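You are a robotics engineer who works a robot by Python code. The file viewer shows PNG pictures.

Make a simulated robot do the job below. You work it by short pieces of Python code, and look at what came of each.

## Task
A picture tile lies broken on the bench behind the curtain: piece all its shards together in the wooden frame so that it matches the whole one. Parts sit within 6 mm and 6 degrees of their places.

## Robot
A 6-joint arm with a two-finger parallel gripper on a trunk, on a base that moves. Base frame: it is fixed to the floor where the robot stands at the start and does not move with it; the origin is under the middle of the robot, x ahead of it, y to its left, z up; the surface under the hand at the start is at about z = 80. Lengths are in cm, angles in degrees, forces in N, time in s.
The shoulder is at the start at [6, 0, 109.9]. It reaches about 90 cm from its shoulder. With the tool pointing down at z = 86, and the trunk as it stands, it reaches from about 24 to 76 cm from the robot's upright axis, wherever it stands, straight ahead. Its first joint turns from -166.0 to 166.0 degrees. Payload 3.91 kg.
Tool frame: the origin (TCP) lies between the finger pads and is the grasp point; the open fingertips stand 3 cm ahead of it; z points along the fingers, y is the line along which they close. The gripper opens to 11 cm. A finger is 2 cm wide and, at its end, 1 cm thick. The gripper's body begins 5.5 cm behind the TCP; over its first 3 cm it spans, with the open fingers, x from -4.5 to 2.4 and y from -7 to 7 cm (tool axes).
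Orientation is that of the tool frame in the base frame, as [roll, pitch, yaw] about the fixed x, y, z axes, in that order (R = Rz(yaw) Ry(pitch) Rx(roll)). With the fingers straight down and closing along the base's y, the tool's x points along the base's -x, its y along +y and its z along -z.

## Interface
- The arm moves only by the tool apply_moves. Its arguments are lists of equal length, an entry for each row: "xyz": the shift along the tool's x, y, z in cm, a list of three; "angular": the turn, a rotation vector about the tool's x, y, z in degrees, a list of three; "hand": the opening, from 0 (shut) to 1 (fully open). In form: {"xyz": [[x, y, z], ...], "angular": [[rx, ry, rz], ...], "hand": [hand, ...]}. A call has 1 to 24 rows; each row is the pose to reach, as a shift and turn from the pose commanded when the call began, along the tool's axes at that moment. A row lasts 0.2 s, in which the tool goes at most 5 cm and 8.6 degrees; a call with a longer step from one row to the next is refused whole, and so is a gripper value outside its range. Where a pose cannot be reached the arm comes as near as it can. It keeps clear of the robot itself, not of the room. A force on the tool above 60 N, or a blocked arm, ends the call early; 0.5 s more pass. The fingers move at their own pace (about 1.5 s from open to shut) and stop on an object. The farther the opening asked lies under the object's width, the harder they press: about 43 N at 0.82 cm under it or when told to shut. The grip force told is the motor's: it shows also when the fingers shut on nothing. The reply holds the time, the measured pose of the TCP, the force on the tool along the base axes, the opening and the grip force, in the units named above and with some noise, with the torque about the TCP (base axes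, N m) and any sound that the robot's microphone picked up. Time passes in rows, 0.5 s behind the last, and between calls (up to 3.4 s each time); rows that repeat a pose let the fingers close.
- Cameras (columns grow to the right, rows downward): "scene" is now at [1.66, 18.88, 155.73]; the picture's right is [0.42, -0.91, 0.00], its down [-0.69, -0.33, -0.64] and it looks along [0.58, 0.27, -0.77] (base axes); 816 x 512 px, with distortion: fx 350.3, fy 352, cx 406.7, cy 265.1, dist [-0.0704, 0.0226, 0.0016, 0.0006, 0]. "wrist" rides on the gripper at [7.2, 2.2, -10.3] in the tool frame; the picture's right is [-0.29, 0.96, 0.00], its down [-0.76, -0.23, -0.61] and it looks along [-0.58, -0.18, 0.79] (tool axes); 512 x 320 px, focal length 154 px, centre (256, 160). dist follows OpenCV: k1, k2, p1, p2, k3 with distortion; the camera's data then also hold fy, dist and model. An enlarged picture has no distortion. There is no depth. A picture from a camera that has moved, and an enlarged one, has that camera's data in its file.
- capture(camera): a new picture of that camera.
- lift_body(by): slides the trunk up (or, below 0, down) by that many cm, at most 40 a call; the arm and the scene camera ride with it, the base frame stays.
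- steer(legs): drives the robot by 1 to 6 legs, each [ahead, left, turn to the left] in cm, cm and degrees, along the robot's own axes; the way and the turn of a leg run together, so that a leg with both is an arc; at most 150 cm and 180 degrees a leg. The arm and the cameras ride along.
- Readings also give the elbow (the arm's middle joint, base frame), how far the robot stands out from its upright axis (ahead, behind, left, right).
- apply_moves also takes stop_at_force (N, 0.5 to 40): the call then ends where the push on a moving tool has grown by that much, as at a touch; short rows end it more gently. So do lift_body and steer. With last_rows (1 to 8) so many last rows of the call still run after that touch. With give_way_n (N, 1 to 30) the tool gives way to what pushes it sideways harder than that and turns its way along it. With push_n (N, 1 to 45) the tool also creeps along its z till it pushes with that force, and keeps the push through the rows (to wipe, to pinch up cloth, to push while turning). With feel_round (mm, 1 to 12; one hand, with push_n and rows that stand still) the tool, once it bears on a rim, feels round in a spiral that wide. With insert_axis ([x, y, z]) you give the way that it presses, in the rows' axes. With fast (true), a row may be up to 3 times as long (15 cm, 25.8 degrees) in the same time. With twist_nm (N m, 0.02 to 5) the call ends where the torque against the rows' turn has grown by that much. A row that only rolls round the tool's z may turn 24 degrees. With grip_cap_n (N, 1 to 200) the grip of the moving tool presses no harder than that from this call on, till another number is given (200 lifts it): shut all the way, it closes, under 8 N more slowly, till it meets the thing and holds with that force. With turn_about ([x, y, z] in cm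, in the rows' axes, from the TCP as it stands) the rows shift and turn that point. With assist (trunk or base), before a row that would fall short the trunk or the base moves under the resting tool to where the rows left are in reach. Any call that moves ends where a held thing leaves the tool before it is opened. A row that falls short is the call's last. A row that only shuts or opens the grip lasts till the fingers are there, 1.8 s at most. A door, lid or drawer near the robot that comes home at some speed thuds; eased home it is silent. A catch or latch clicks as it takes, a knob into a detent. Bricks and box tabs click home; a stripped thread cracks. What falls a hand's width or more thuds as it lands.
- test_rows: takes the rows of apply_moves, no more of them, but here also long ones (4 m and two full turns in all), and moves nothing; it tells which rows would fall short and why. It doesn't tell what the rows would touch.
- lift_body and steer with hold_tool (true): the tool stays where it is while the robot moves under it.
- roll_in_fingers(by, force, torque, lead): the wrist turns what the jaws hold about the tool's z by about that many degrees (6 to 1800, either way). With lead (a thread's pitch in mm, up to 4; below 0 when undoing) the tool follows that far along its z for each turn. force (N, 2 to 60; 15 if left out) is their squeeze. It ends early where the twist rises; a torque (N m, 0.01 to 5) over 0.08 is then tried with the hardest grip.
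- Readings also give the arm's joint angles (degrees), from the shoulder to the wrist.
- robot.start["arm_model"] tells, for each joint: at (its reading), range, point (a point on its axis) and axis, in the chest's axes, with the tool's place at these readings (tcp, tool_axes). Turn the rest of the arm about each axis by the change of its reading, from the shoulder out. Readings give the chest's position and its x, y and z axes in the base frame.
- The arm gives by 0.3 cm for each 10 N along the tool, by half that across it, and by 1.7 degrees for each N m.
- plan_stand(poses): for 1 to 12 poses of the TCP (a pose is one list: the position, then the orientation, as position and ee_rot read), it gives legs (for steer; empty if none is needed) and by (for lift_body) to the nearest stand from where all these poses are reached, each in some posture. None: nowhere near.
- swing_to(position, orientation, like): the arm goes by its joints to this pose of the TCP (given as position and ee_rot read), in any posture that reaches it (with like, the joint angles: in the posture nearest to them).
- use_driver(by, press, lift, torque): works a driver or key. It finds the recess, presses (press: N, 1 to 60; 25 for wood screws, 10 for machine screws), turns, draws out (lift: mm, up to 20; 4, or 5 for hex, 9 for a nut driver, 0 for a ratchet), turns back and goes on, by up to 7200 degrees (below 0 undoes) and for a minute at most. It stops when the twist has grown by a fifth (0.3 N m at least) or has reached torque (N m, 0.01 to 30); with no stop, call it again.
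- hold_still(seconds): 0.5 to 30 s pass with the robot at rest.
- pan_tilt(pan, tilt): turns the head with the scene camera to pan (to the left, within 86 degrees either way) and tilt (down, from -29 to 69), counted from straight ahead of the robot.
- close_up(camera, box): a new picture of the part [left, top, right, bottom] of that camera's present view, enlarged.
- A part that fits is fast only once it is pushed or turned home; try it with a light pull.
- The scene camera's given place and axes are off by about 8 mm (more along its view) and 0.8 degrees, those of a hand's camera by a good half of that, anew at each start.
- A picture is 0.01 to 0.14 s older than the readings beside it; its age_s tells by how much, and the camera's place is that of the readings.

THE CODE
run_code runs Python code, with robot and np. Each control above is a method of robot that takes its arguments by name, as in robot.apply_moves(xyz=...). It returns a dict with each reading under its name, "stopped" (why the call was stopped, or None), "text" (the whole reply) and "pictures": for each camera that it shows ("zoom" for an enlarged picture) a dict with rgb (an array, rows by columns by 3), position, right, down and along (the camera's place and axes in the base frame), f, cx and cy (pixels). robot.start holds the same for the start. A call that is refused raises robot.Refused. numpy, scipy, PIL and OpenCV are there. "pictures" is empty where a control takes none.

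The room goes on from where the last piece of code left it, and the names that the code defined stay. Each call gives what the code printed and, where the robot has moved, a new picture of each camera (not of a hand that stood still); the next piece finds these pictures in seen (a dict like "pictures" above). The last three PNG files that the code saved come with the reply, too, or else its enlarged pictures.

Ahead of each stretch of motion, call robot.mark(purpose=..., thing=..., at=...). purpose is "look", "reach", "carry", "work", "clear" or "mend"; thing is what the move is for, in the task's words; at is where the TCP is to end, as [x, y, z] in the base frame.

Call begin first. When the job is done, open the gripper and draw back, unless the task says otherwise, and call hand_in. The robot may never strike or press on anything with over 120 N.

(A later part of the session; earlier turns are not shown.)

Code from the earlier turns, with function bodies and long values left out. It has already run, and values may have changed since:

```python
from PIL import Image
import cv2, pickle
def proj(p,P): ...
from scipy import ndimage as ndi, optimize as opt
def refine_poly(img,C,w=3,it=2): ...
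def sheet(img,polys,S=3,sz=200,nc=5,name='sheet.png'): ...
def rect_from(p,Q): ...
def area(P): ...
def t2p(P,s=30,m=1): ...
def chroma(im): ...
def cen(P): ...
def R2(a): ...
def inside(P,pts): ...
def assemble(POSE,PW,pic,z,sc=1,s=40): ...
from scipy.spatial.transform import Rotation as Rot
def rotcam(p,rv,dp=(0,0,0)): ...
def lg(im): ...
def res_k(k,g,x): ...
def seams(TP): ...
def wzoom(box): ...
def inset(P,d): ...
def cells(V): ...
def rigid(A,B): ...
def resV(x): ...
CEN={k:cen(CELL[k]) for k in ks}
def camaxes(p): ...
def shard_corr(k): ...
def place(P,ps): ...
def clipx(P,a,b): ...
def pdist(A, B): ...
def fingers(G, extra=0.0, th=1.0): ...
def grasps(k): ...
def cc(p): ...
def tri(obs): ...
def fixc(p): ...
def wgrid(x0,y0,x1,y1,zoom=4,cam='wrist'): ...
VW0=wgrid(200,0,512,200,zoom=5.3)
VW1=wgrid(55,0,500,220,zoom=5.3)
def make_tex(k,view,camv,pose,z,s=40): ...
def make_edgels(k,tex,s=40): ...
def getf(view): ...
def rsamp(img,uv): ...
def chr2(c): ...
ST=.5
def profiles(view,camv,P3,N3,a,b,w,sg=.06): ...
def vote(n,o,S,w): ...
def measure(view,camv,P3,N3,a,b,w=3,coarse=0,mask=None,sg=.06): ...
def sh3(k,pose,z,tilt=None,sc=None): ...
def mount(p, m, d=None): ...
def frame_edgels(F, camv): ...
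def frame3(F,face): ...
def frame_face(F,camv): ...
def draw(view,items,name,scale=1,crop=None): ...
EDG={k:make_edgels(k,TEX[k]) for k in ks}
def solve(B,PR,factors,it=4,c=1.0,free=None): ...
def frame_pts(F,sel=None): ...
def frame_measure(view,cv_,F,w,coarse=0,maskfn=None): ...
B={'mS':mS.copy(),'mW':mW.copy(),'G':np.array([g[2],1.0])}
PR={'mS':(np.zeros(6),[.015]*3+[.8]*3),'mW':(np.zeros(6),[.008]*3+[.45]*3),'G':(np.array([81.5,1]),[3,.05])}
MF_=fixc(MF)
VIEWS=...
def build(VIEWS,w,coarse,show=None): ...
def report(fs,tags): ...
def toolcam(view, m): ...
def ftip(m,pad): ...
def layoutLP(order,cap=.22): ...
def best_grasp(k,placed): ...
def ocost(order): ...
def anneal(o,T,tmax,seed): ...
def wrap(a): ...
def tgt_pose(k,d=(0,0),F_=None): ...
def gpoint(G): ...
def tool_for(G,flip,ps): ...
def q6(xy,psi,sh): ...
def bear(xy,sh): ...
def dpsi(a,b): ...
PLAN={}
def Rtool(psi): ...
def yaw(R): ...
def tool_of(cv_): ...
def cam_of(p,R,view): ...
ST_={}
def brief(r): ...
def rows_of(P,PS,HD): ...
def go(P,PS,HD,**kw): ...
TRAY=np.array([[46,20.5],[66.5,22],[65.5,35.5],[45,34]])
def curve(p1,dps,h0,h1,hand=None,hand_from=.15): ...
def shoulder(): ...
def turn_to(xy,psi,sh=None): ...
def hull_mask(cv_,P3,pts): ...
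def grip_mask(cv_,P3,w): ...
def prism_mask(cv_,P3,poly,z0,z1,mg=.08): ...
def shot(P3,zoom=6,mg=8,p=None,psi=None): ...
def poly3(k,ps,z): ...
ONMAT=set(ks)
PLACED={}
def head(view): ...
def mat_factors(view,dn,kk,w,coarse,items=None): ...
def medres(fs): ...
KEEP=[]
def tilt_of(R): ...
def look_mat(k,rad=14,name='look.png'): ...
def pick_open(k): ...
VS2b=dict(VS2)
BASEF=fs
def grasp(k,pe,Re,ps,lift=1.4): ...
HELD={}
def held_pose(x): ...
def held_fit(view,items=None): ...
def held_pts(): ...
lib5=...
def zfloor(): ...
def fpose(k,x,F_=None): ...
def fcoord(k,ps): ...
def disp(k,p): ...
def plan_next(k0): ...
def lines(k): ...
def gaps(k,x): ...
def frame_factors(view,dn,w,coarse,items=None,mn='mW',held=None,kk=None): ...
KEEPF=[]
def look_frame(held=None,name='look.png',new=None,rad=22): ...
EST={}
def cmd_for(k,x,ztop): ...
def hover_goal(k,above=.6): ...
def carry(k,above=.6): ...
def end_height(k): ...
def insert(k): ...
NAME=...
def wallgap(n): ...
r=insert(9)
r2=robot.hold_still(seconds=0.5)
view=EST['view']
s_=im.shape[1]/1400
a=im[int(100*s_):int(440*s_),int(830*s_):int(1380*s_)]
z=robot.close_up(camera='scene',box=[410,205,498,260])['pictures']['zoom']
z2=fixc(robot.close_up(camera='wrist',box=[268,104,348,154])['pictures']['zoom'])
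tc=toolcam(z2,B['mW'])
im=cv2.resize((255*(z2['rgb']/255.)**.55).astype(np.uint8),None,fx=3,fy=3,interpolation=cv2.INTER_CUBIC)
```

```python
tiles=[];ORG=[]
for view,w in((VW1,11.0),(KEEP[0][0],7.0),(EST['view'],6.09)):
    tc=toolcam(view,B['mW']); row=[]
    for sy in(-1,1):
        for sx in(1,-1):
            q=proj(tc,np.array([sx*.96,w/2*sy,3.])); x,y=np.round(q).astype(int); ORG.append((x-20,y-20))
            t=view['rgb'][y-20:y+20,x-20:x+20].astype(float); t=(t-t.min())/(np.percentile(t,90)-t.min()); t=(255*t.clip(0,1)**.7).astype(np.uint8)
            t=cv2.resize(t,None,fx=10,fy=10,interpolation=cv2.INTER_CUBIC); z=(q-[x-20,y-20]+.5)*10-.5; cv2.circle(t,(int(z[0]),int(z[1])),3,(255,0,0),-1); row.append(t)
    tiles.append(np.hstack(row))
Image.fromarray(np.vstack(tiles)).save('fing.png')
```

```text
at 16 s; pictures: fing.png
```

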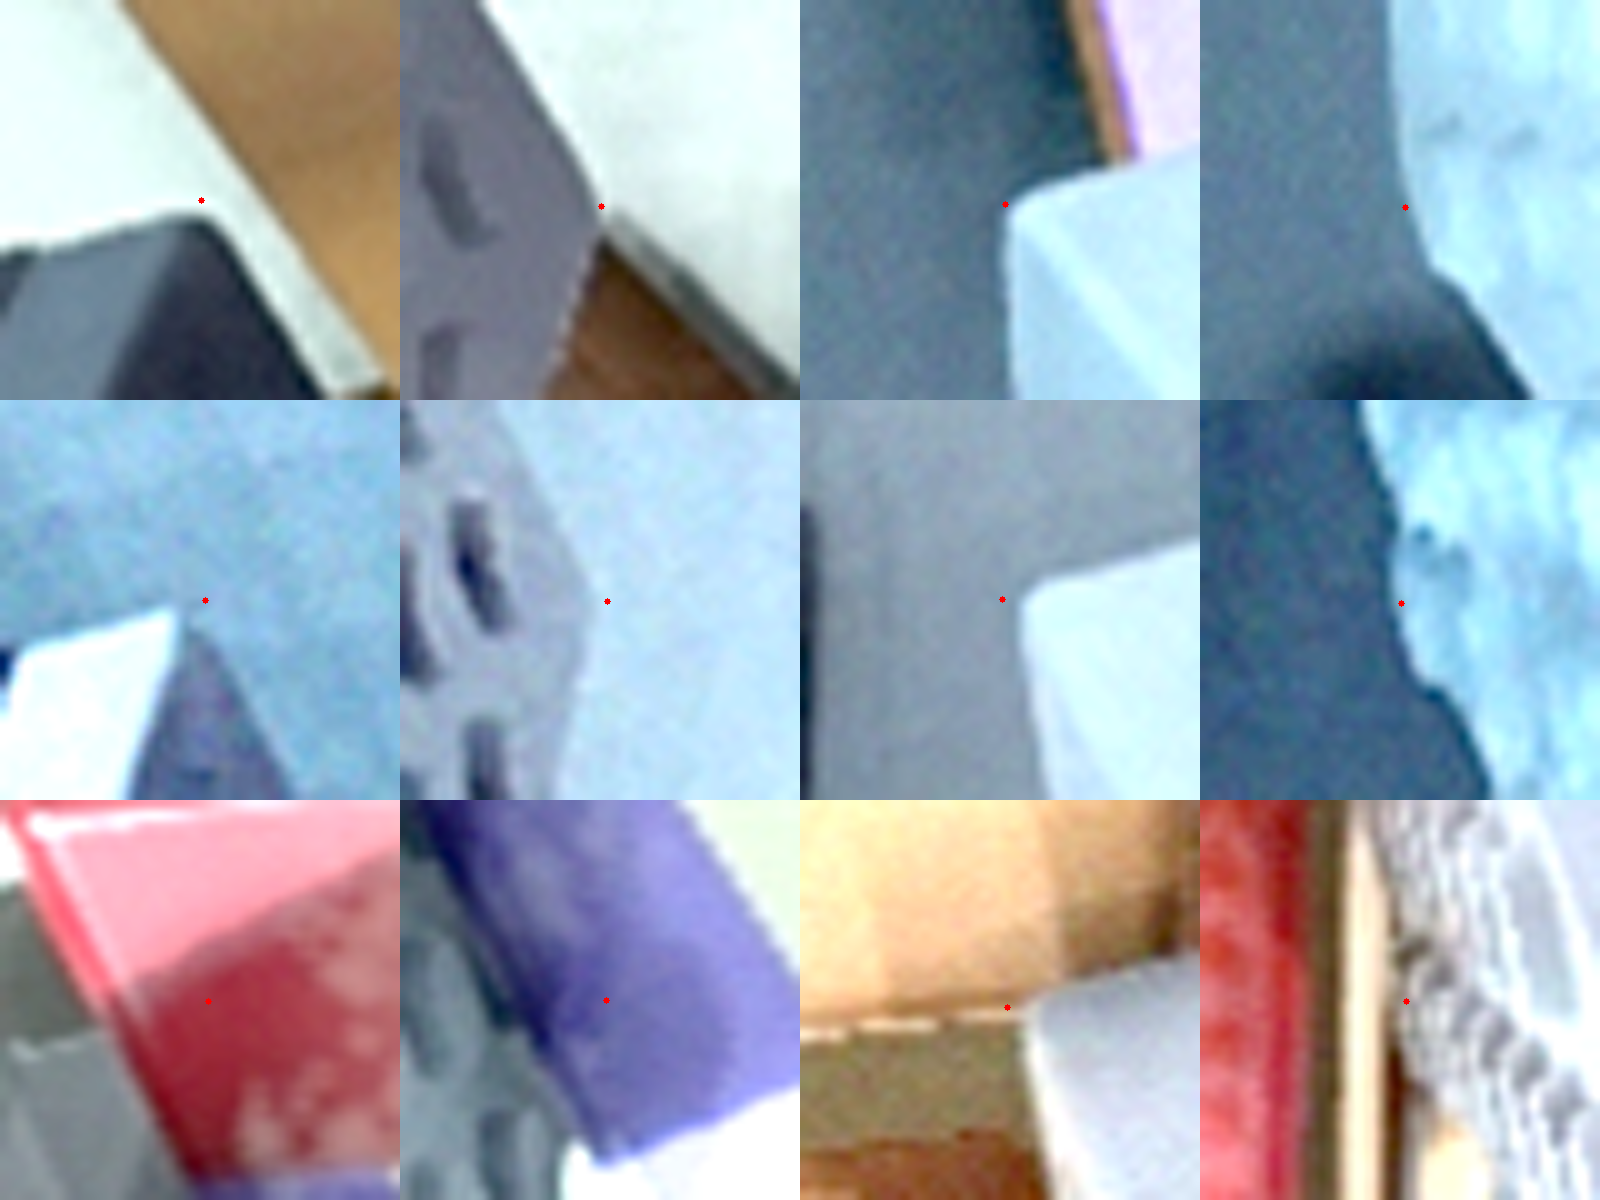

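```python
obs7=np.array([np.array(ORG[4+i])+(np.array(t)+.5)/10-.5 for i,t in enumerate([(190,203),(194,212),(218,188)])]); hd7=head(KEEP[0][0])
PR['pad']=(np.array([.98,5.58]),[.05,.03]); B['pad']=PR['pad'][0].copy()
def ftip7(m,pad): return (proj(toolcam(hd7,m),np.array([[sx*pad[0],(pad[1]-2)*sy,3] for sy in(-1,1) for sx in(1,-1)])[:3])-obs7).ravel()
vT,dT,fT=KEEPF[-1]; hdT=head(vT)
def ftouch(m,d,F):
    B0=B['mW']; B['mW']=m; p,R=tool_of(mount(hdT,m,d)); B['mW']=B0; return np.array([((p+R@[0,3.6,3])[2]-(F[3]+.0175)+.01)/.2])
CAL=[(['mW','pad'],lambda m,p:ftip(m,p)/10,300),(['mW','pad'],lambda m,p:ftip7(m,p)/10,300),(['mW',dT,'F'],lambda *a:ftouch(*a)/4,16*100)]
def allf(): return BASEF+CAL+[f for kp in KEEP+KEEPF for f in kp[2]]
p_before=tool_of(mount(vT,B['mW'],B[dT]))[0]
sd=solve(B,PR,allf(),it=5,c=.8)
print(ftip(B['mW'],B['pad']).round(2),ftip7(B['mW'],B['pad']).round(2),ftouch(B['mW'],B[dT],B['F'])*.2)
for n in['mS','mW','G','F','pad']+[k[1] for k in KEEP+KEEPF]: print(n,B[n].round(4),sd[n].round(4))
HELD['t0']=HELD['t0']+[.1,0,-.22]
look_frame(held=9,name=None); print('depth of grip',3-HELD['t'][2],'floor',zfloor(),EST['p'],ST_['p'])
```

```text
[ 0.49 -0.29 -0.29  0.23 -0.23 -0.36 -0.08  0.29] [-0.2   0.08 -0.08 -0.44  0.31  0.28] [0.01070037]
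mS [-0.0017  0.0082 -0.0077 -1.2791 -0.3028  1.0655] [0.0008 0.001  0.001  0.0892 0.0729 0.1285]
mW [-0.0014  0.0042  0.0042 -0.3253 -0.4645 -0.2153] [0.0007 0.0008 0.0007 0.0138 0.0118 0.0322]
G [81.3146  0.9977] [0.0522 0.0015]
F [55.1024  1.7469 -1.4853 81.6967 30.1123 20.1226 33.622  23.6306  0.4262] [0.0439 0.05   0.0009 0.0497 0.0428 0.0289 0.0476 0.0341 0.008 ]
pad [0.9807 5.5937] [0.0051 0.0106]
d29 [ 0.0003 -0.0001  0.0007  0.0135 -0.0341 -0.0111] [0.0007 0.0009 0.0006 0.0494 0.0569 0.0435]
d32 [ 0.0003 -0.0002  0.0002  0.0165  0.0111  0.0737] [0.001  0.0011 0.0007 0.0464 0.0419 0.0452]
d33 [-0.     -0.0001 -0.0009 -0.0757 -0.085  -0.0929] [0.0011 0.001  0.0007 0.0472 0.0416 0.0462]
held 9 n 409/414 res 0.13 rot [-0.4   0.34 -0.35] shift [0.057 0.014 0.004] sd [0.24 0.16 0.12] [0.014 0.004 0.019]
frame look: n 1 res 0.36 0.36 d [ 0.0003 -0.0006 -0.0006 -0.0381 -0.0777 -0.0863] sd [0.025 0.014 0.021] | tool - cmd [-0.02  -0.165  0.318] -0.15 tilt [ 0.12 -0.01] | moved mm {}
  shard 9 at mm [ 2.41 -1.77] deg -0.37 tilt [-0.41 -0.43] bottom above floor 0.23 tips 0.44 gaps [('w', [3.3, 2.9]), ('w', [2.6, 2.3])]
depth of grip 0.6062073642013264 floor 81.27051196985757 [60.81053042 15.84254171 84.71409957] [60.83084285 16.0072812  84.39631034]
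at 16 s; pictures: 148_zoom.png, 149_zoom.png, 150_zoom.png
```

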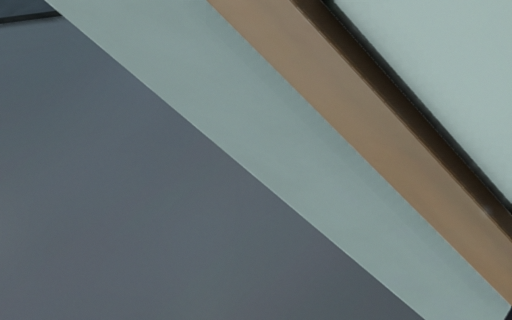

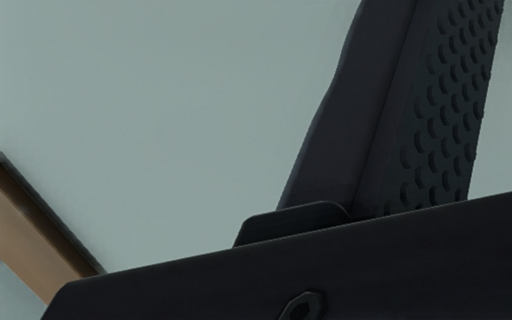

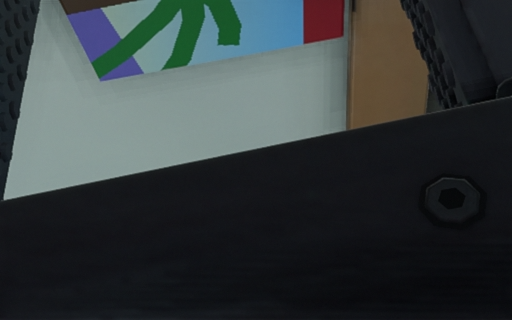

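```python
lib6=r'''
_FB=[]
for kd in(0,1,2,3):   # 0 inner top, 1 outer top, 2 inner foot, 3 outer foot
    for sd_,(nx,ny) in enumerate(((1,0),(0,1),(-1,0),(0,-1))):
        x=np.linspace(-.49,.49,110 if nx else 165); sg=1 if kd%2 else -1
        _FB.append(np.c_[nx*.5+(0*x if nx else x),ny*.5+(x if nx else 0*x),np.full(len(x),sg*nx),np.full(len(x),sg*ny),np.full(len(x),kd),np.full(len(x),sd_)])
_FB=np.vstack(_FB); FKIND=_FB[:,4].astype(int); FSIDE=_FB[:,5].astype(int)
def frame_pts(F):
    wh=np.where((FKIND%2==1)[:,None],F[6:8],F[4:6]); p=place(_FB[:,:2]*wh,F[:3])
    return np.c_[p,F[3]-F[8]*(FKIND>=2)],np.c_[_FB[:,2:4]@R2(F[2]).T,np.zeros(len(p))],FKIND
def frame_measure(view,cv_,F,w,coarse=0,maskfn=None):
    P,N,kind=frame_pts(F); d=cv_['position']-P; t=(d[:,:2]*N[:,:2]).sum(1)/d[:,2]
    uv=proj(cv_,P); T3=np.cross(N,[0,0,1.]); tt=proj(cv_,P+.01*T3)-uv; tt/=np.linalg.norm(tt,axis=1,keepdims=True); n=np.c_[tt[:,1],-tt[:,0]]
    dn=((proj(cv_,P+.01*N)-uv)*n).sum(1)/.01; n=n*np.sign(dn)[:,None]; wall=t*F[8]*abs(dn)
    img=getf(view); H,W=img.shape[:2]
    m=np.where(kind>=2,(t>0)&((wall>5)|(wall<1.5)),t<=0)&(uv[:,0]>8)&(uv[:,0]<W-8)&(uv[:,1]>8)&(uv[:,1]<H-8)&((P-cv_['position'])@cv_['along']>3)
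    if maskfn is not None: m&=maskfn(P)
    q=uv.copy(); ok=np.zeros(len(P),bool); idx=np.nonzero(m)[0]
    if len(idx)==0: return dict(q=q,n=n,ok=ok,kind=kind)
    ww=w+coarse; o=np.arange(-ww-5,ww+5+1e-6,ST); G=uv[idx,None]+o[None,:,None]*n[idx,None]
    pr=sum(rsamp(img,G+a*tt[idx,None]) for a in(-3,-1.5,0,1.5,3))/5
    u=pr[...,0]-.93*pr[...,2]; gr=-ndi.gaussian_filter1d(u,1.8,axis=1,order=1,mode='nearest')/ST
    wd=u/(pr.sum(-1)/3+12); A=np.roll(wd,5,1); Bq=np.roll(wd,-6,1)
    S=np.clip(A-Bq,0,.3)*(gr>1.2)*np.exp(-(np.maximum(abs(Bq)-.06,0)/.06)**2)*(A>.1)*(np.roll(pr.sum(-1),-6,1)>5); S[:,:9]=0; S[:,-9:]=0
    c=n[idx]@vote(n[idx],o,S*np.minimum(gr,4).clip(0),coarse) if coarse else np.zeros(len(idx))
    pk=(gr>=np.roll(gr,1,1))&(gr>np.roll(gr,-1,1)); rel=o[None]-c[:,None]
    S2=S*pk*(abs(rel)<=w)*np.exp(-rel**2/(2*w*w)); j=S2.argmax(1).clip(1,len(o)-2); i=np.arange(len(j))
    g0,g1,g2=gr[i,j-1],gr[i,j],gr[i,j+1]; off=o[j]+ST*np.clip(.5*(g0-g2)/np.minimum(g0-2*g1+g2,-1e-6),-1,1)
    q[idx]=uv[idx]+off[:,None]*n[idx]; ok[idx]=S2[i,j]>.05
    return dict(q=q,n=n,ok=ok,kind=kind,ppc=abs(dn),t=t)
def edge_stats(view,cv_,maskfn=None,w=4):
    M=frame_measure(view,cv_,B['F'],w,0,maskfn); P=frame_pts(B['F'])[0]; r=((M['q']-proj(cv_,P))*M['n']).sum(1)/M['ppc']*10; s=''
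    for kd in range(4):
        for sd_ in range(4):
            m=M['ok']&(FKIND==kd)&(FSIDE==sd_)
            if m.sum()>4: s+=' %s%s n%d %.2f(%.2f)'%(['it','ot','if','of'][kd],'RTLB'[sd_],m.sum(),np.median(r[m]),1.5*np.median(abs(r[m]-np.median(r[m]))))
    print(s)
'''
exec(lib6)
def visF9(view,dn):
    cv_=mount(view,B['mW'],B[dn]); return lambda P:grip_mask(cv_,P,6.2)
FV=[('MF',MF_,'mS','d0s'),('VS2',VS2b,'mS','d1s'),('VW0',VW0,'mW','d0w'),('VW1',VW1,'mW','d1w')]
KEEPF=KEEPF[:2]
for it in range(3):
    BASEF,tags=build(VIEWS,3,0)
    KEEPF=[(v,dn,frame_factors(v,dn,4,0,held=9)) for v,dn,_ in KEEPF]
    sd=solve(B,PR,allf(),it=3,c=.6)
for n in['mW','G','F','pad']+[k[1] for k in KEEP+KEEPF]: print(n,B[n].round(4),sd[n].round(4))
for nm,v,mn,dn in FV: print(nm,end=''); edge_stats(v,mount(v,B[mn],B[dn]))
for v,dn,_ in KEEPF: edge_stats(v,mount(v,B['mW'],B[dn]),visF9(v,dn))
look_frame(held=9)
```

```text
mW [-0.0016  0.0041  0.0042 -0.3241 -0.4683 -0.2055] [0.0006 0.0008 0.0007 0.0138 0.0111 0.0323]
G [81.3187  0.9973] [0.052  0.0014]
F [55.107   1.7473 -1.4852 81.6738 30.1216 20.1197 33.6462 23.6464  0.3831] [0.0439 0.0497 0.0009 0.0496 0.0426 0.0289 0.0471 0.0334 0.0081]
pad [0.9802 5.5907] [0.0051 0.0106]
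d29 [ 0.0004 -0.      0.0006  0.0074 -0.0425 -0.0037] [0.0007 0.0009 0.0006 0.0493 0.0568 0.0433]
d32 [ 0.0002 -0.0001  0.0005  0.0341  0.0283  0.0716] [0.0009 0.0011 0.0007 0.0459 0.0415 0.0443]
d33 [ 0.0002 -0.0002 -0.0007 -0.0404 -0.0873 -0.1184] [0.0009 0.001  0.0007 0.0474 0.0412 0.0456]
MF itL n109 -0.00(0.04) itB n165 -0.01(0.03) otR n110 -0.07(0.07) otT n165 0.00(0.05) ifR n91 -0.01(0.07) ifT n165 -0.09(0.09) ofL n110 -0.15(0.16) ofB n31 -0.15(0.03)
VS2 itL n109 0.05(0.03) itB n164 -0.11(0.06) otR n110 -0.12(0.08) otT n165 -0.02(0.07) ifR n109 -0.38(0.20)
VW0 itB n165 -0.02(0.03) otR n110 -0.04(0.05) otT n121 -0.03(0.15) otL n110 -0.02(0.06) ifR n37 -0.61(0.04) ifL n41 -0.16(0.12) ofB n94 -0.06(0.06)
VW1 itL n109 -0.24(0.06) otR n110 -0.11(0.10) otT n127 0.04(0.05) otB n165 0.02(0.02) ifR n108 -0.56(0.24) ifB n164 0.05(0.05)
 itL n104 0.06(0.03) otT n20 -0.08(0.06) otB n76 0.08(0.09) ifB n74 0.15(0.11) ofL n106 0.05(0.04)
 itL n97 0.06(0.03) otT n7 -0.07(0.05) otB n67 0.12(0.13) ifB n65 0.21(0.09) ofL n108 0.04(0.03)
held 9 n 408/414 res 0.13 rot [-0.41  0.34 -0.35] shift [0.058 0.014 0.005] sd [0.24 0.16 0.12] [0.014 0.004 0.019]
frame look: n 1 res 0.22 0.22 d [ 0.0004 -0.0007 -0.0005 -0.1086 -0.1042 -0.148 ] sd [0.045 0.019 0.031] | tool - cmd [-0.09  -0.19   0.255] -0.14 tilt [0.12 0.  ] | moved mm {}
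  shard 9 at mm [ 2.55 -2.48] deg -0.37 tilt [-0.42 -0.44] bottom above floor 0.15 tips 0.36 gaps [('w', [3.6, 3.2]), ('w', [3.3, 3.0])]
at 16 s; pictures: look.png
```

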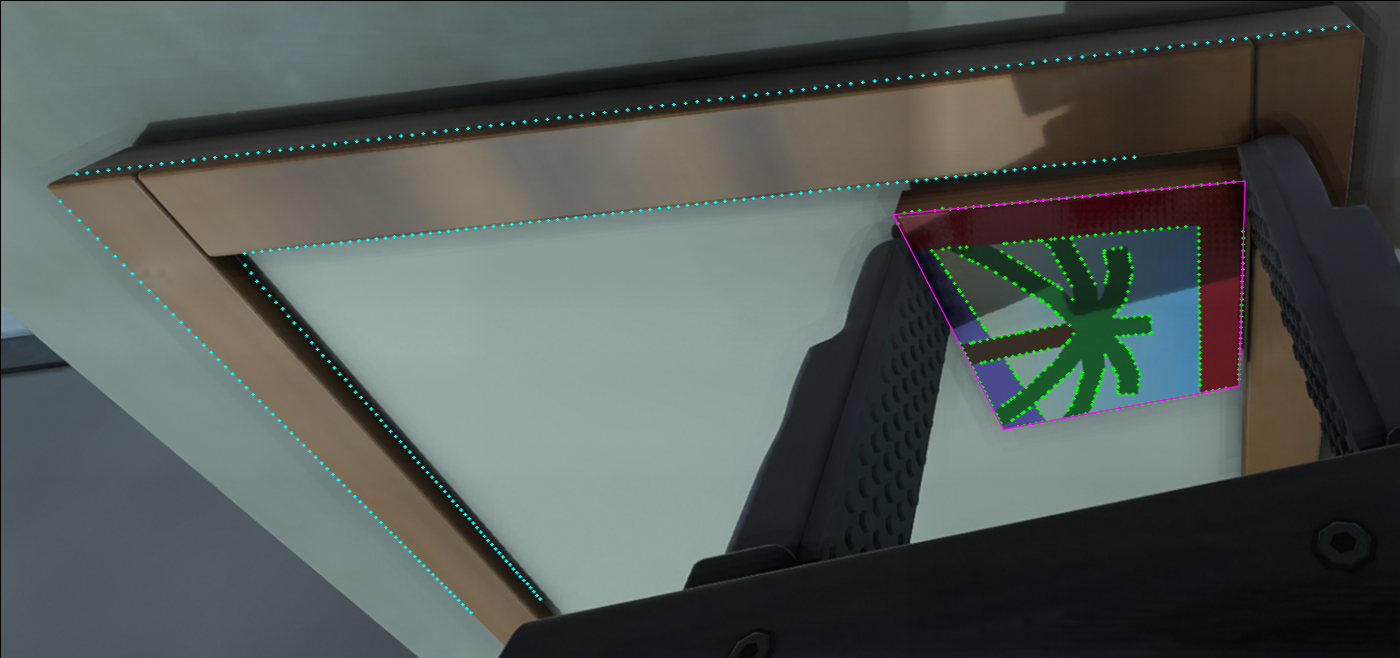

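```python
exec(lib6.replace("(t>0)&((wall>5)|(wall<1.5))","(t>0)&((wall>5)|(wall<1.5)|(abs(dn)>35))"))
def hull_mask(cv_,P3,pts):
    h=cv2.convexHull(proj(cv_,pts).astype(np.float32))[:,0].astype(float); return inside(h,proj(cv_,P3))>-4
exec(lib5[lib5.index('def frame_factors'):lib5.index('KEEPF=[]')].replace("Q[:,2].mean(),.12)","Q[:,2].mean(),.07)"))
for it in range(2):
    KEEPF=[(v,dn,frame_factors(v,dn,4,0,held=9)) for v,dn,_ in KEEPF[:2]]
    sd=solve(B,PR,allf(),it=3,c=.6)
for n in['mW','G','F']: print(n,B[n].round(4))
look_frame(held=9); v,dn,_=KEEPF[-1]; edge_stats(v,mount(v,B['mW'],B[dn]),visF9(v,dn)); KEEPF=KEEPF[:2]
```

```text
mW [-0.0016  0.0042  0.0042 -0.3244 -0.4686 -0.1993]
G [81.3136  0.9974]
F [55.1132  1.7454 -1.4852 81.6691 30.1243 20.1223 33.6475 23.6472  0.3838]
held 9 n 411/418 res 0.13 rot [-0.41  0.33 -0.35] shift [0.052 0.013 0.014] sd [0.24 0.16 0.12] [0.014 0.004 0.019]
frame look: n 1 res 0.38 0.38 d [ 0.0002 -0.0006 -0.0006 -0.0435 -0.0793 -0.1102] sd [0.024 0.012 0.018] | tool - cmd [-0.026 -0.167  0.295] -0.15 tilt [ 0.12 -0.01] | moved mm {}
  shard 9 at mm [ 2.42 -1.9 ] deg -0.37 tilt [-0.43 -0.42] bottom above floor 0.18 tips 0.41 gaps [('w', [3.5, 3.0]), ('w', [2.8, 2.4])]
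 itL n97 0.07(0.03) otT n10 -0.11(0.05) otB n68 0.15(0.12) ifT n20 -0.11(0.24) ifB n65 0.21(0.10) ofL n107 0.05(0.03)
at 16 s; pictures: look.png
```

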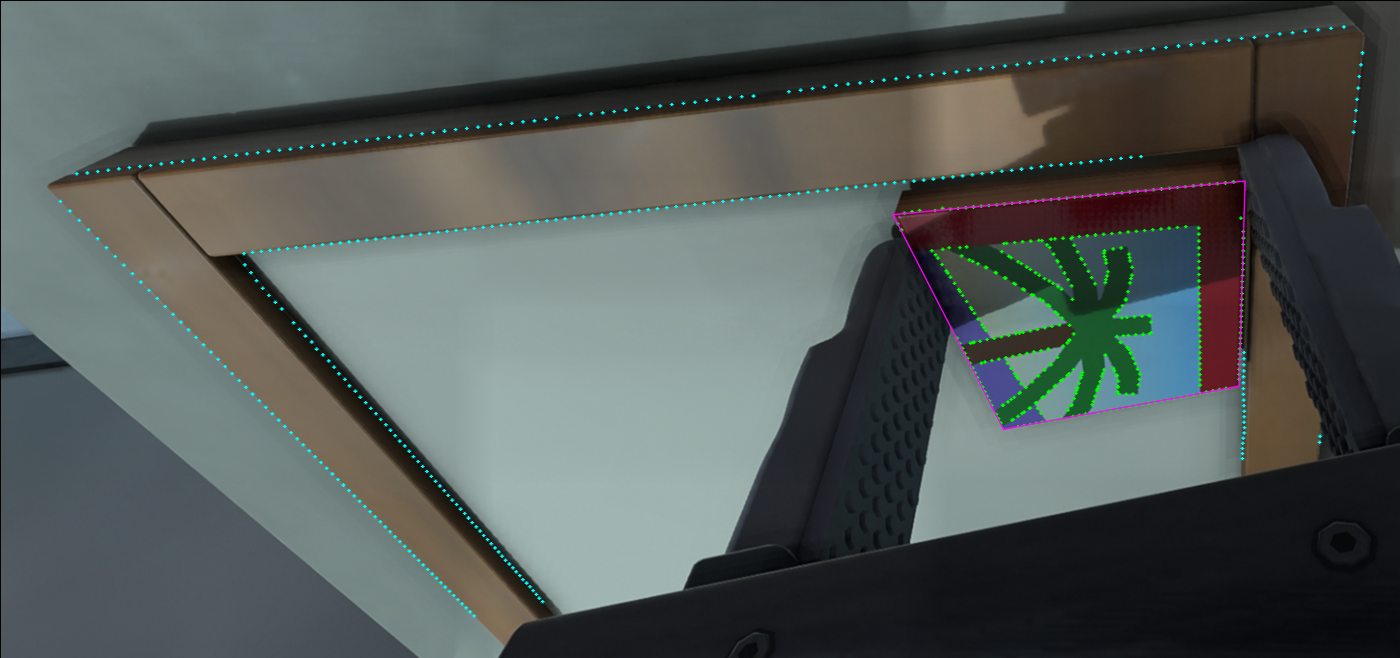

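```python
for v,dn,_ in KEEP+KEEPF:
    p,R=tool_of(mount(v,B['mW'],B[dn])); print((p-v['st']['p']).round(3),np.degrees(wrap(yaw(R)-v['st']['psi'])).round(2),'reading-cmd',(np.array(v['st']['r']['position'])-v['st']['p']).round(2))
p,R=tool_of(mount(VW1,B['mW'],B['d1w'])); print('start now',p,np.degrees(yaw(R)))
ST_['p']=EST['p']+[0,0,-.13]; ST_['psi']=yaw(EST['R'])
d,e,cl,cm,sl=plan_next(9); print(d,cm); zt=EST['c'][2]+.07; EST['d']=d
x0=EST['x']; C=[cmd_for(9,x,zt) for x in(x0[:2],(x0[:2]+d)/2,d,d)]
robot.mark(purpose='carry',thing=NAME[9],at=C[-1][0].round(1).tolist())
r=go([c[0]+[0,0,.13] for c in C],[c[1] for c in C],[0]*4); look_frame(held=9)
```

```text
[-0.094 -0.051  0.122] -0.0 reading-cmd [-0.05 -0.14  0.02]
[0.034 0.141 0.128] 0.21 reading-cmd [ 0.02 -0.01  0.05]
[-0.055 -0.161  0.284] -0.17 reading-cmd [-0.   -0.15  0.29]
start now [ 49.91833465  37.90329479 110.86037722] 179.95817866339598
[-0.05923972 -0.11703392] 0.18239766719170736
t 17.7 p [60.66, 15.98, 84.67] rot [-179.8, 0.3, 105.8] F [0.0, 0.4, -1.5] w 6.09 g 12.4 q [30.5, 67.8, 0.0, 56.0, -0.3, 56.1, 43.8]  ["joints allow a turn about the tool's z of: [130.0, -210.0]"]
held 9 n 410/418 res 0.12 rot [-0.41  0.34 -0.35] shift [0.053 0.014 0.012] sd [0.24 0.17 0.12] [0.014 0.004 0.019]
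frame look: n 1 res 0.36 0.36 d [ 0.0001  0.0004  0.0005 -0.143  -0.01   -0.0053] sd [0.024 0.012 0.019] | tool - cmd [-0.084 -0.104 -0.017] 0.15 tilt [-0.02 -0.38] | moved mm {}
  shard 9 at mm [ 0.51 -2.13] deg 0.14 tilt [-0.28 -0.06] bottom above floor 0.25 tips 0.46 gaps [('w', [1.3, 1.4]), ('w', [2.8, 2.9])]
at 18 s; pictures: scene, wrist, look.png
```

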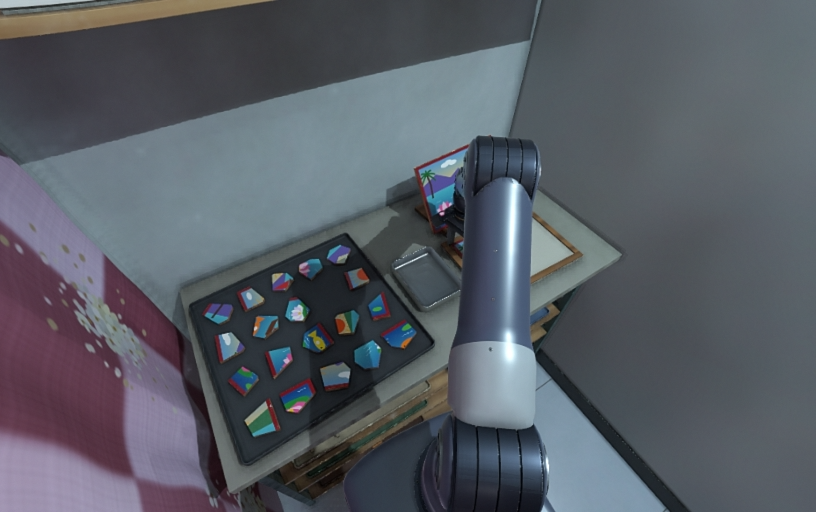

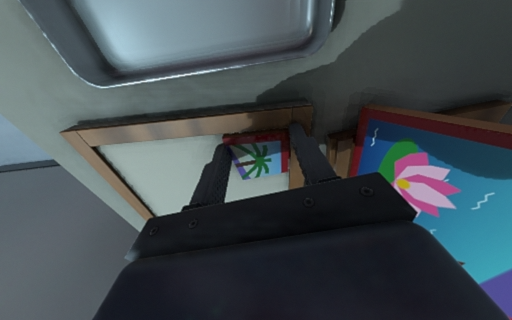

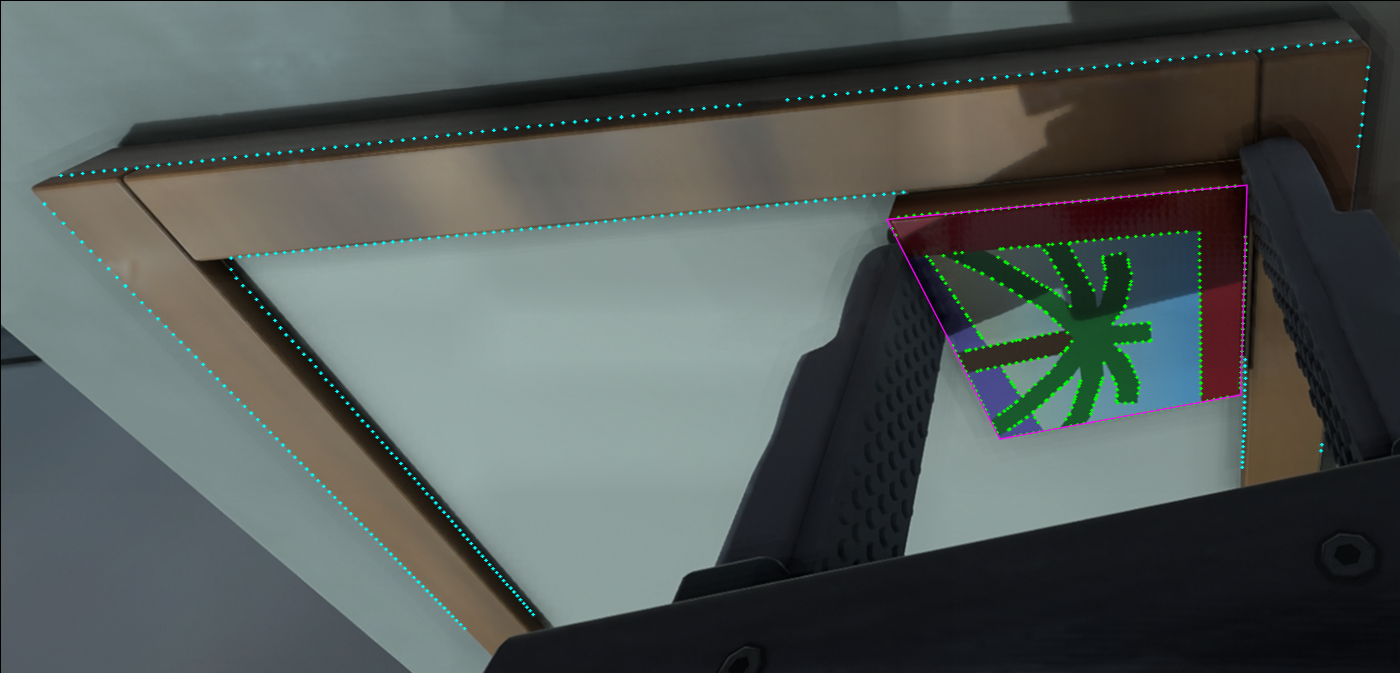

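```python
zt=EST['c'][2]; C=[cmd_for(9,x,zt) for x in((EST['x'][:2]+d)/2,d)]
r=go([c[0] for c in C],[c[1] for c in C],[0]*2); look_frame(held=9)
```

```text
t 18.3 p [60.71, 16.05, 84.7] rot [-179.9, 0.4, 105.8] F [-1.0, -1.3, 1.9] w 6.09 g 12.2 q [30.4, 67.8, 0.0, 56.0, -0.3, 56.0, 43.9]  ["joints allow a turn about the tool's z of: [120.0, -210.0]"]
held 9 n 407/418 res 0.13 rot [-0.43  0.34 -0.36] shift [0.054 0.015 0.01 ] sd [0.25 0.17 0.12] [0.016 0.005 0.022]
frame look: n 1 res 0.34 0.34 d [-0.0003 -0.     -0.0004 -0.1057  0.0088 -0.0205] sd [0.025 0.012 0.019] | tool - cmd [-0.135 -0.131 -0.034] 0.29 tilt [-0.07 -0.36] | moved mm {}
  shard 9 at mm [-0.39 -1.67] deg 0.15 tilt [-0.25 -0.09] bottom above floor 0.23 tips 0.44 gaps [('w', [0.4, 0.5]), ('w', [2.3, 2.4])]
at 18 s; pictures: scene, wrist, look.png
```

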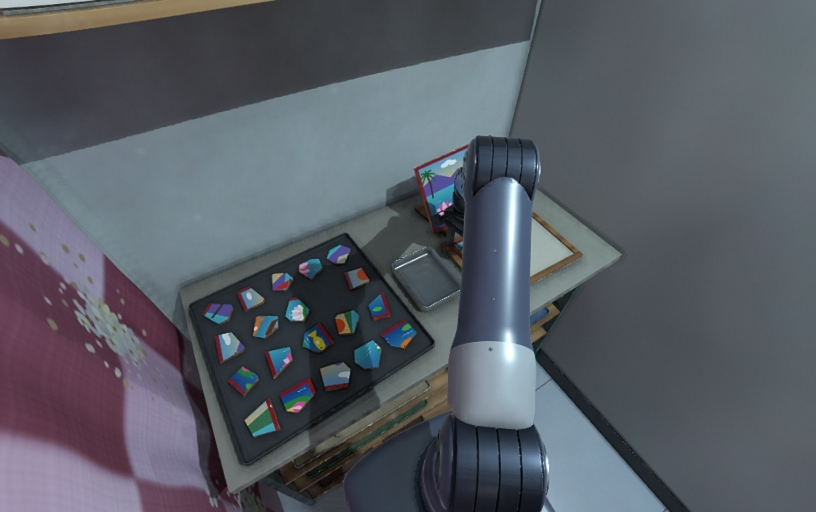

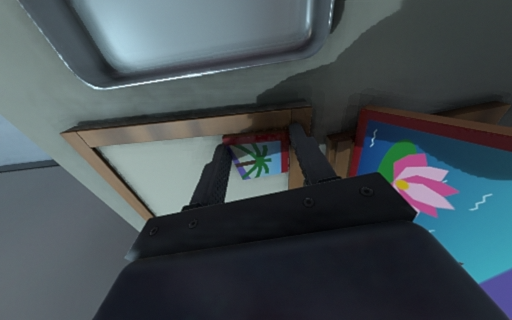

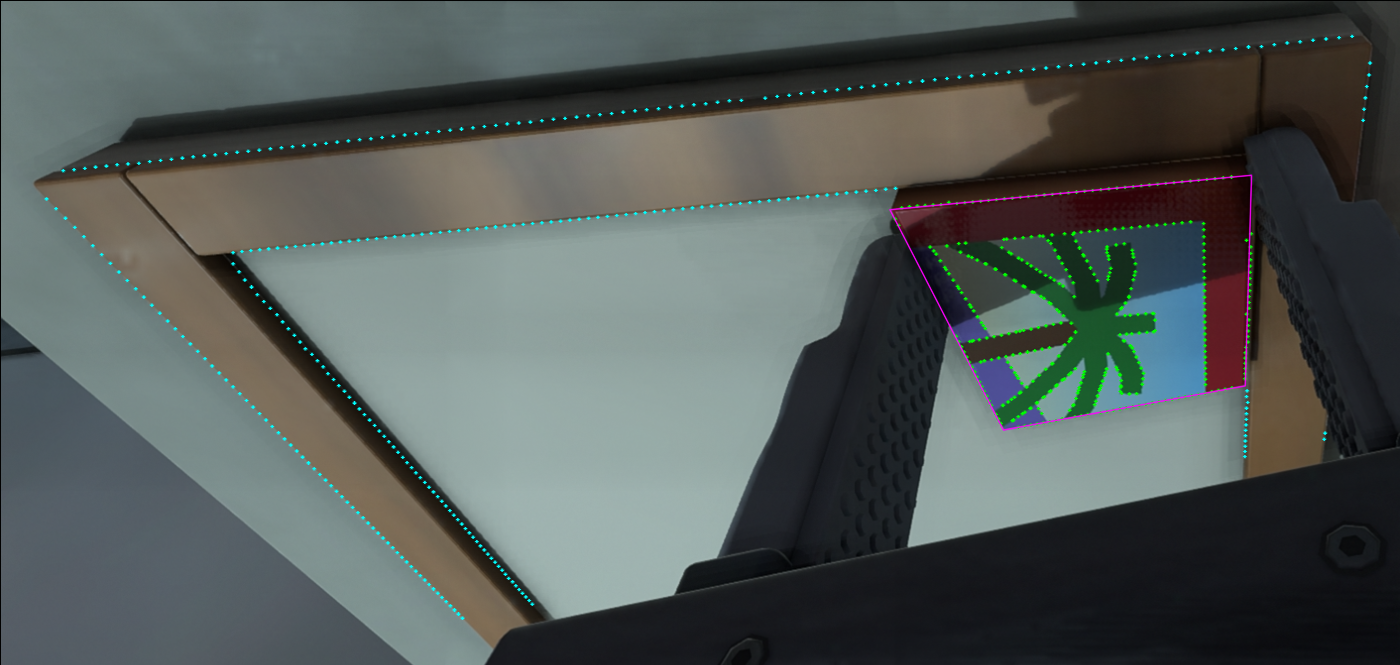

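```python
def release(k,extra=.7,name='look.png'):
    x=EST['x'].copy(); w=ST_['r']['gripper_width']
    robot.mark(purpose='clear',thing=NAME[k],at=ST_['p'].round(1).tolist())
    r=go([ST_['p']],[ST_['psi']],[w+extra]); B['f%d'%k]=x.copy(); PLACED[k]=1; ONMAT.discard(k)
    look_frame(new=k,name=name); y=B['f%d'%k]
    print('placed %d: mm'%k,(10*y[:2]).round(2),'deg %.2f'%np.degrees(y[2]),'shift at release',(10*(y-x)[:2]).round(2),round(np.degrees((y-x)[2]),2),'gaps',gaps(k,y)); return r
def flat_check(k):
    # free fit of height and tilt of a placed shard in the last frame look
    view,dn,fs=KEEPF[-1]; cv_=mount(view,B['mW'],B[dn]); zt=zfloor()+B['ZP'][0]; ps=fpose(k,B['f%d'%k]); P3,N3=sh3(k,ps,zt,sc=B['G'][1]); c=np.r_[ps[:2],zt]
    m=grip_mask(cv_,P3,view['st']['r']['gripper_width']+.1); Bh={'h':np.zeros(6)}; Ph={'h':(np.zeros(6),[.1,.1,.1,.5,.5,.5])}
    tr=lambda x,P:(P-c)@Rot.from_rotvec(x[:3]).as_matrix().T+c+x[3:]
    for w in(7,4,3):
        M=measure(view,cv_,tr(Bh['h'],P3[m]),N3[m],EDG[k]['a'][m],EDG[k]['b'][m],w=w); ok=M['ok']
        fn=lambda x:((proj(cv_,tr(x,P3[m][ok]))-M['q'][ok])*M['n'][ok]).sum(1); solve(Bh,Ph,[(['h'],fn,.3)],it=4,c=w/3)
    print('  flat? %d: tilt'%k,np.degrees(Bh['h'][:2]).round(2),'top above floor %.3f'%(Bh['h'][5]+B['ZP'][0]),'n %d/%d res %.2f'%(ok.sum(),m.sum(),np.median(abs(fn(Bh['h'])))))
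r=release(9); flat_check(9)
```

```text
t 18.9 p [60.7, 16.08, 84.7] rot [-180.0, 0.3, 106.0] F [-0.7, -1.1, 2.6] w 6.75 g 0.0 q [30.4, 67.7, 0.0, 56.1, -0.2, 55.9, 43.8]  ['mean force: [-0.8, -0.31, 2.03]', "joints allow a turn about the tool's z of: [120.0, -210.0]"]
frame look: n 2 res 0.38 0.27 d [-0.0005 -0.0004 -0.0005 -0.0968  0.0148 -0.0185] sd [0.023 0.012 0.017] | tool - cmd [-0.138 -0.104 -0.04 ] 0.28 tilt [ 0.03 -0.3 ] | moved mm {}
placed 9: mm [-0.4  -1.59] deg 0.32 shift at release [-0.01  0.08] 0.17 gaps [('w', [0.3, 0.6]), ('w', [2.2, 2.4])]
  flat? 9: tilt [ 0.21 -0.25] top above floor 0.810 n 436/441 res 0.14
at 19 s; pictures: scene, wrist, look.png
```

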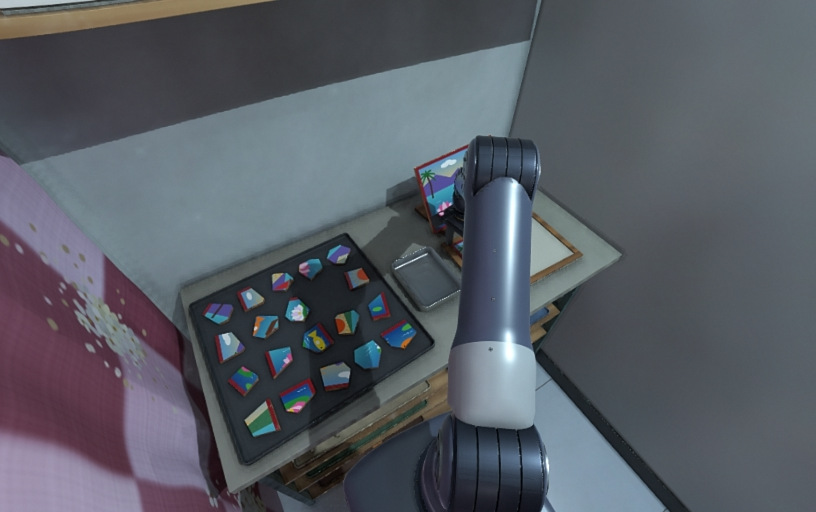

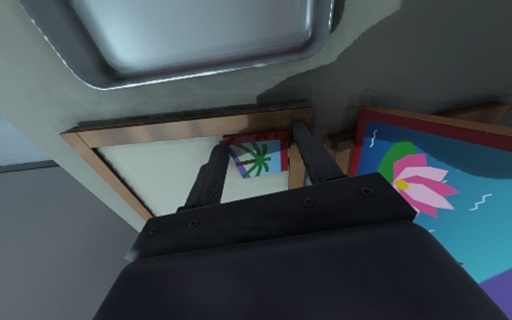

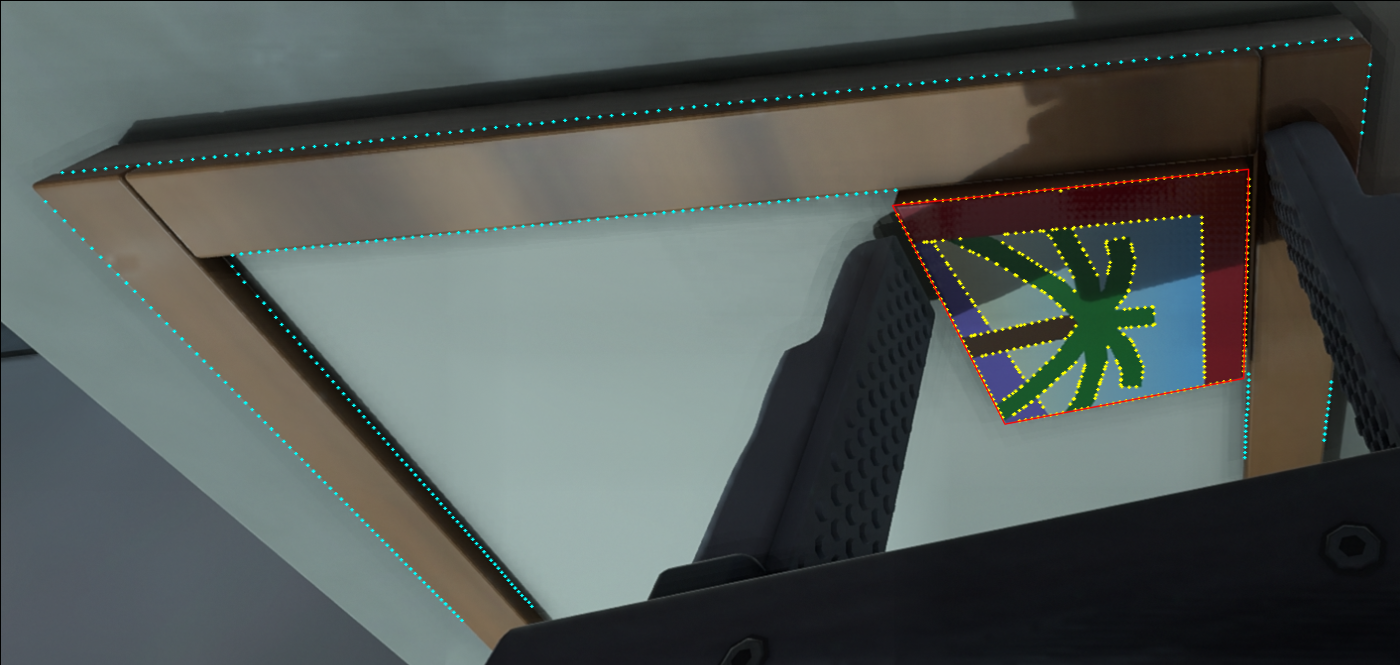

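```python
DEPTH=.37; THK=.81
def end_height(k):
    depth=3-HELD['t'][2]; G=PLAN[k]['G']; zf=zfloor()
    if G['under']&set(PLACED): return zf+B['ZP'][0]+.13+depth
    overrim=any((abs(Fg+CEN[k])>[14.7,9.7]).any() for Fg in fingers(G,0,1.4))
    return max(zf+THK+.09,zf+.56+depth if overrim else 0)
from scipy.optimize import least_squares
def qof(p,R,sh=None):
    # joint angles of this arm for a tool pose (analytic), degrees
    sh=shoulder() if sh is None else sh; w=p-20.5*R[:,2]-np.r_[sh,109.87]; b=np.arctan2(w[1],w[0]); r_=np.hypot(w[0],w[1]); D=np.hypot(r_,w[2]); L1,L2=36.52,33.74
    bend=np.arccos(np.clip((D*D-L1*L1-L2*L2)/(2*L1*L2),-1,1)); a1=np.arctan2(r_,w[2])-np.arctan2(L2*np.sin(bend),L1+L2*np.cos(bend))
    q2=a1+np.radians(4.73); q3=bend-np.radians(9.8)
    M=(Rot.from_euler('z',b)*Rot.from_euler('y',q2+q3)).as_matrix().T@R; z=M[:,2]; q5=np.arctan2(np.hypot(z[0],z[1]),z[2]); q4=np.arctan2(z[1],z[0])
    M2=(Rot.from_euler('z',q4)*Rot.from_euler('y',q5)).as_matrix().T@M
    return np.degrees([-b,q2,q3,q4,q5,np.arctan2(M2[1,0],M2[0,0])])
def qerr(p,R): return ((qof(p,R)-qof(ST_['p'],Rtool(ST_['psi']))+180)%360-180).round(2)
def reach(k,above=1.2):
    xy,psi=tool_for(PLAN[k]['G'],PLAN[k]['flip'],B['p%d'%k]); goal=np.r_[xy,B['G'][0]+3+above]
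    P,PS,HD,low=curve(goal,turn_to(xy,psi),9,6.5,hand=pick_open(k)); P=list(P);PS=list(PS)
    t=robot.test_rows(**rows_of(P[:24],PS[:24],HD[:24]))['text']; print('reach rows',len(P),'first',(P[0]-ST_['p']).round(2),'low over tray %.1f'%low,t); assert low>83.8 and t.startswith('every row')
    robot.mark(purpose='reach',thing=NAME[k],at=np.r_[xy,B['G'][0]+3-DEPTH].round(1).tolist()); go(P,PS,HD)
    out=look_mat(k); print('  joint err',qerr(out[0],out[1])); return out
print(qof(EST['p'],EST['R']).round(2),qerr(EST['p'],EST['R']))
L=reach(17)
```

```text
[30.33 67.98 55.63 -0.29 56.21 43.95] [ 0.07 -0.13  0.39 -0.29 -0.44 -0.19]
reach rows 16 first [-0.16  0.38  1.27] low over tray 83.1 every row is in reach
Traceback (most recent call last):
  File "code37", line 25, in <module>
    L=reach(17)
  File "code37", line 21, in reach
    t=robot.test_rows(**rows_of(P[:24],PS[:24],HD[:24]))['text']; print('reach rows',len(P),'first',(P[0]-ST_['p']).round(2),'low over tray %.1f'%low,t); assert low>83.8 and t.startswith('every row')
                                                                                                                                                                 ^^^^^^^^^^^^^^^^^^^^^^^^^^^^^^^^^^^^^^
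AssertionError
at 19 s; pictures: scene, wrist
```

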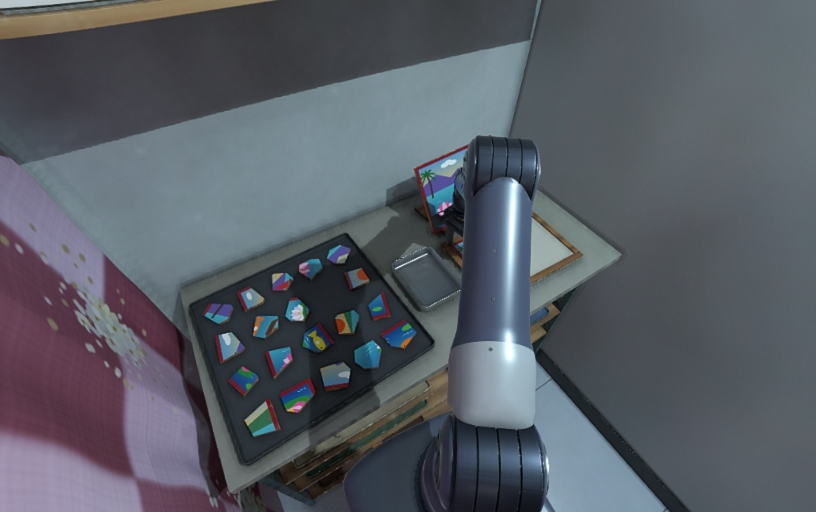

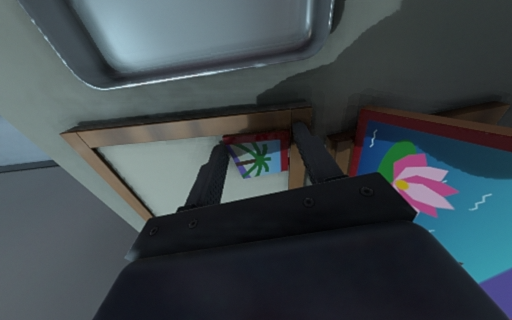

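```python
def curve(p1,dps,h0,h1,hand=None,hand_from=.15):
    p0=ST_['p']; p1=np.array(p1,float); t=np.linspace(0,1,800)[:,None]; up=np.array([0,0,1.])
    sm=10*t**3-15*t**4+6*t**5; C=p0+(p1-p0)*sm+up*(3*t*(1-t)**2*h0+3*t*t*(1-t)*h1); A=ST_['psi']+dps*sm[:,0]
    ds=np.maximum(np.linalg.norm(np.diff(C,axis=0),axis=1)/4.8,abs(np.diff(A))/np.radians(8.5)); S=np.r_[0,np.cumsum(ds)]; L=S[-1]
    for head,tail in(([.25,.6],[.7,.4,.2,.06]),([.3,.7],[.55,.2]),([.35],[.3]),([],[.4]),([],[])):
        n=max(0,int(np.ceil(L-sum(head)-sum(tail)))); st=np.array(head+[1.]*n+tail)
        if len(st)<=24: break
    u=np.cumsum(st)/st.sum()*L; P=np.stack([np.interp(u,S,C[:,i]) for i in range(3)],1); PS=np.interp(u,S,A)
    hand=ST_['hand'] if hand is None else hand
    HD=[ST_['hand'] if (x<hand_from*L or i==0) else hand for i,x in enumerate(u)]
    Q=np.vstack([p0,P]); Q=np.stack([np.interp(np.arange(0,len(Q)-1,.05),np.arange(len(Q)),Q[:,i]) for i in range(3)],1)
    low=min([c[2] for c in Q if inside(TRAY,c[:2])>-4.0],default=99)-3.45
    return P,PS,HD,low
TRAY=np.array([[47,21.5],[66,23],[65,35],[46,33.8]])
L=reach(17)
```

```text
reach rows 17 first [-0.02  0.05  1.16] low over tray 85.0 every row is in reach
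t 23.4 p [38.97, 68.29, 85.44] rot [180.0, 0.0, 97.2] F [0.0, -0.8, -0.3] w 6.51 g 0.0 q [-37.7, 46.0, 0.0, 107.4, 0.1, 26.6, 120.2]  ["joints allow a turn about the tool's z of: [50.0, -290.0]"]
mat look 17 n 6 res 0.3 0.27 shard moved [ 0.001  0.009 -0.001] d [ 0.0001  0.0005 -0.0002 -0.1432 -0.101   0.037 ] | tool - cmd [-0.228 -0.203 -0.04 ] 0.4 tilt [-0.   -0.05]
  joint err [ 0.01 -0.13  0.55 -0.09 -0.39 -0.33]
at 23 s; pictures: scene, wrist, look.png
```

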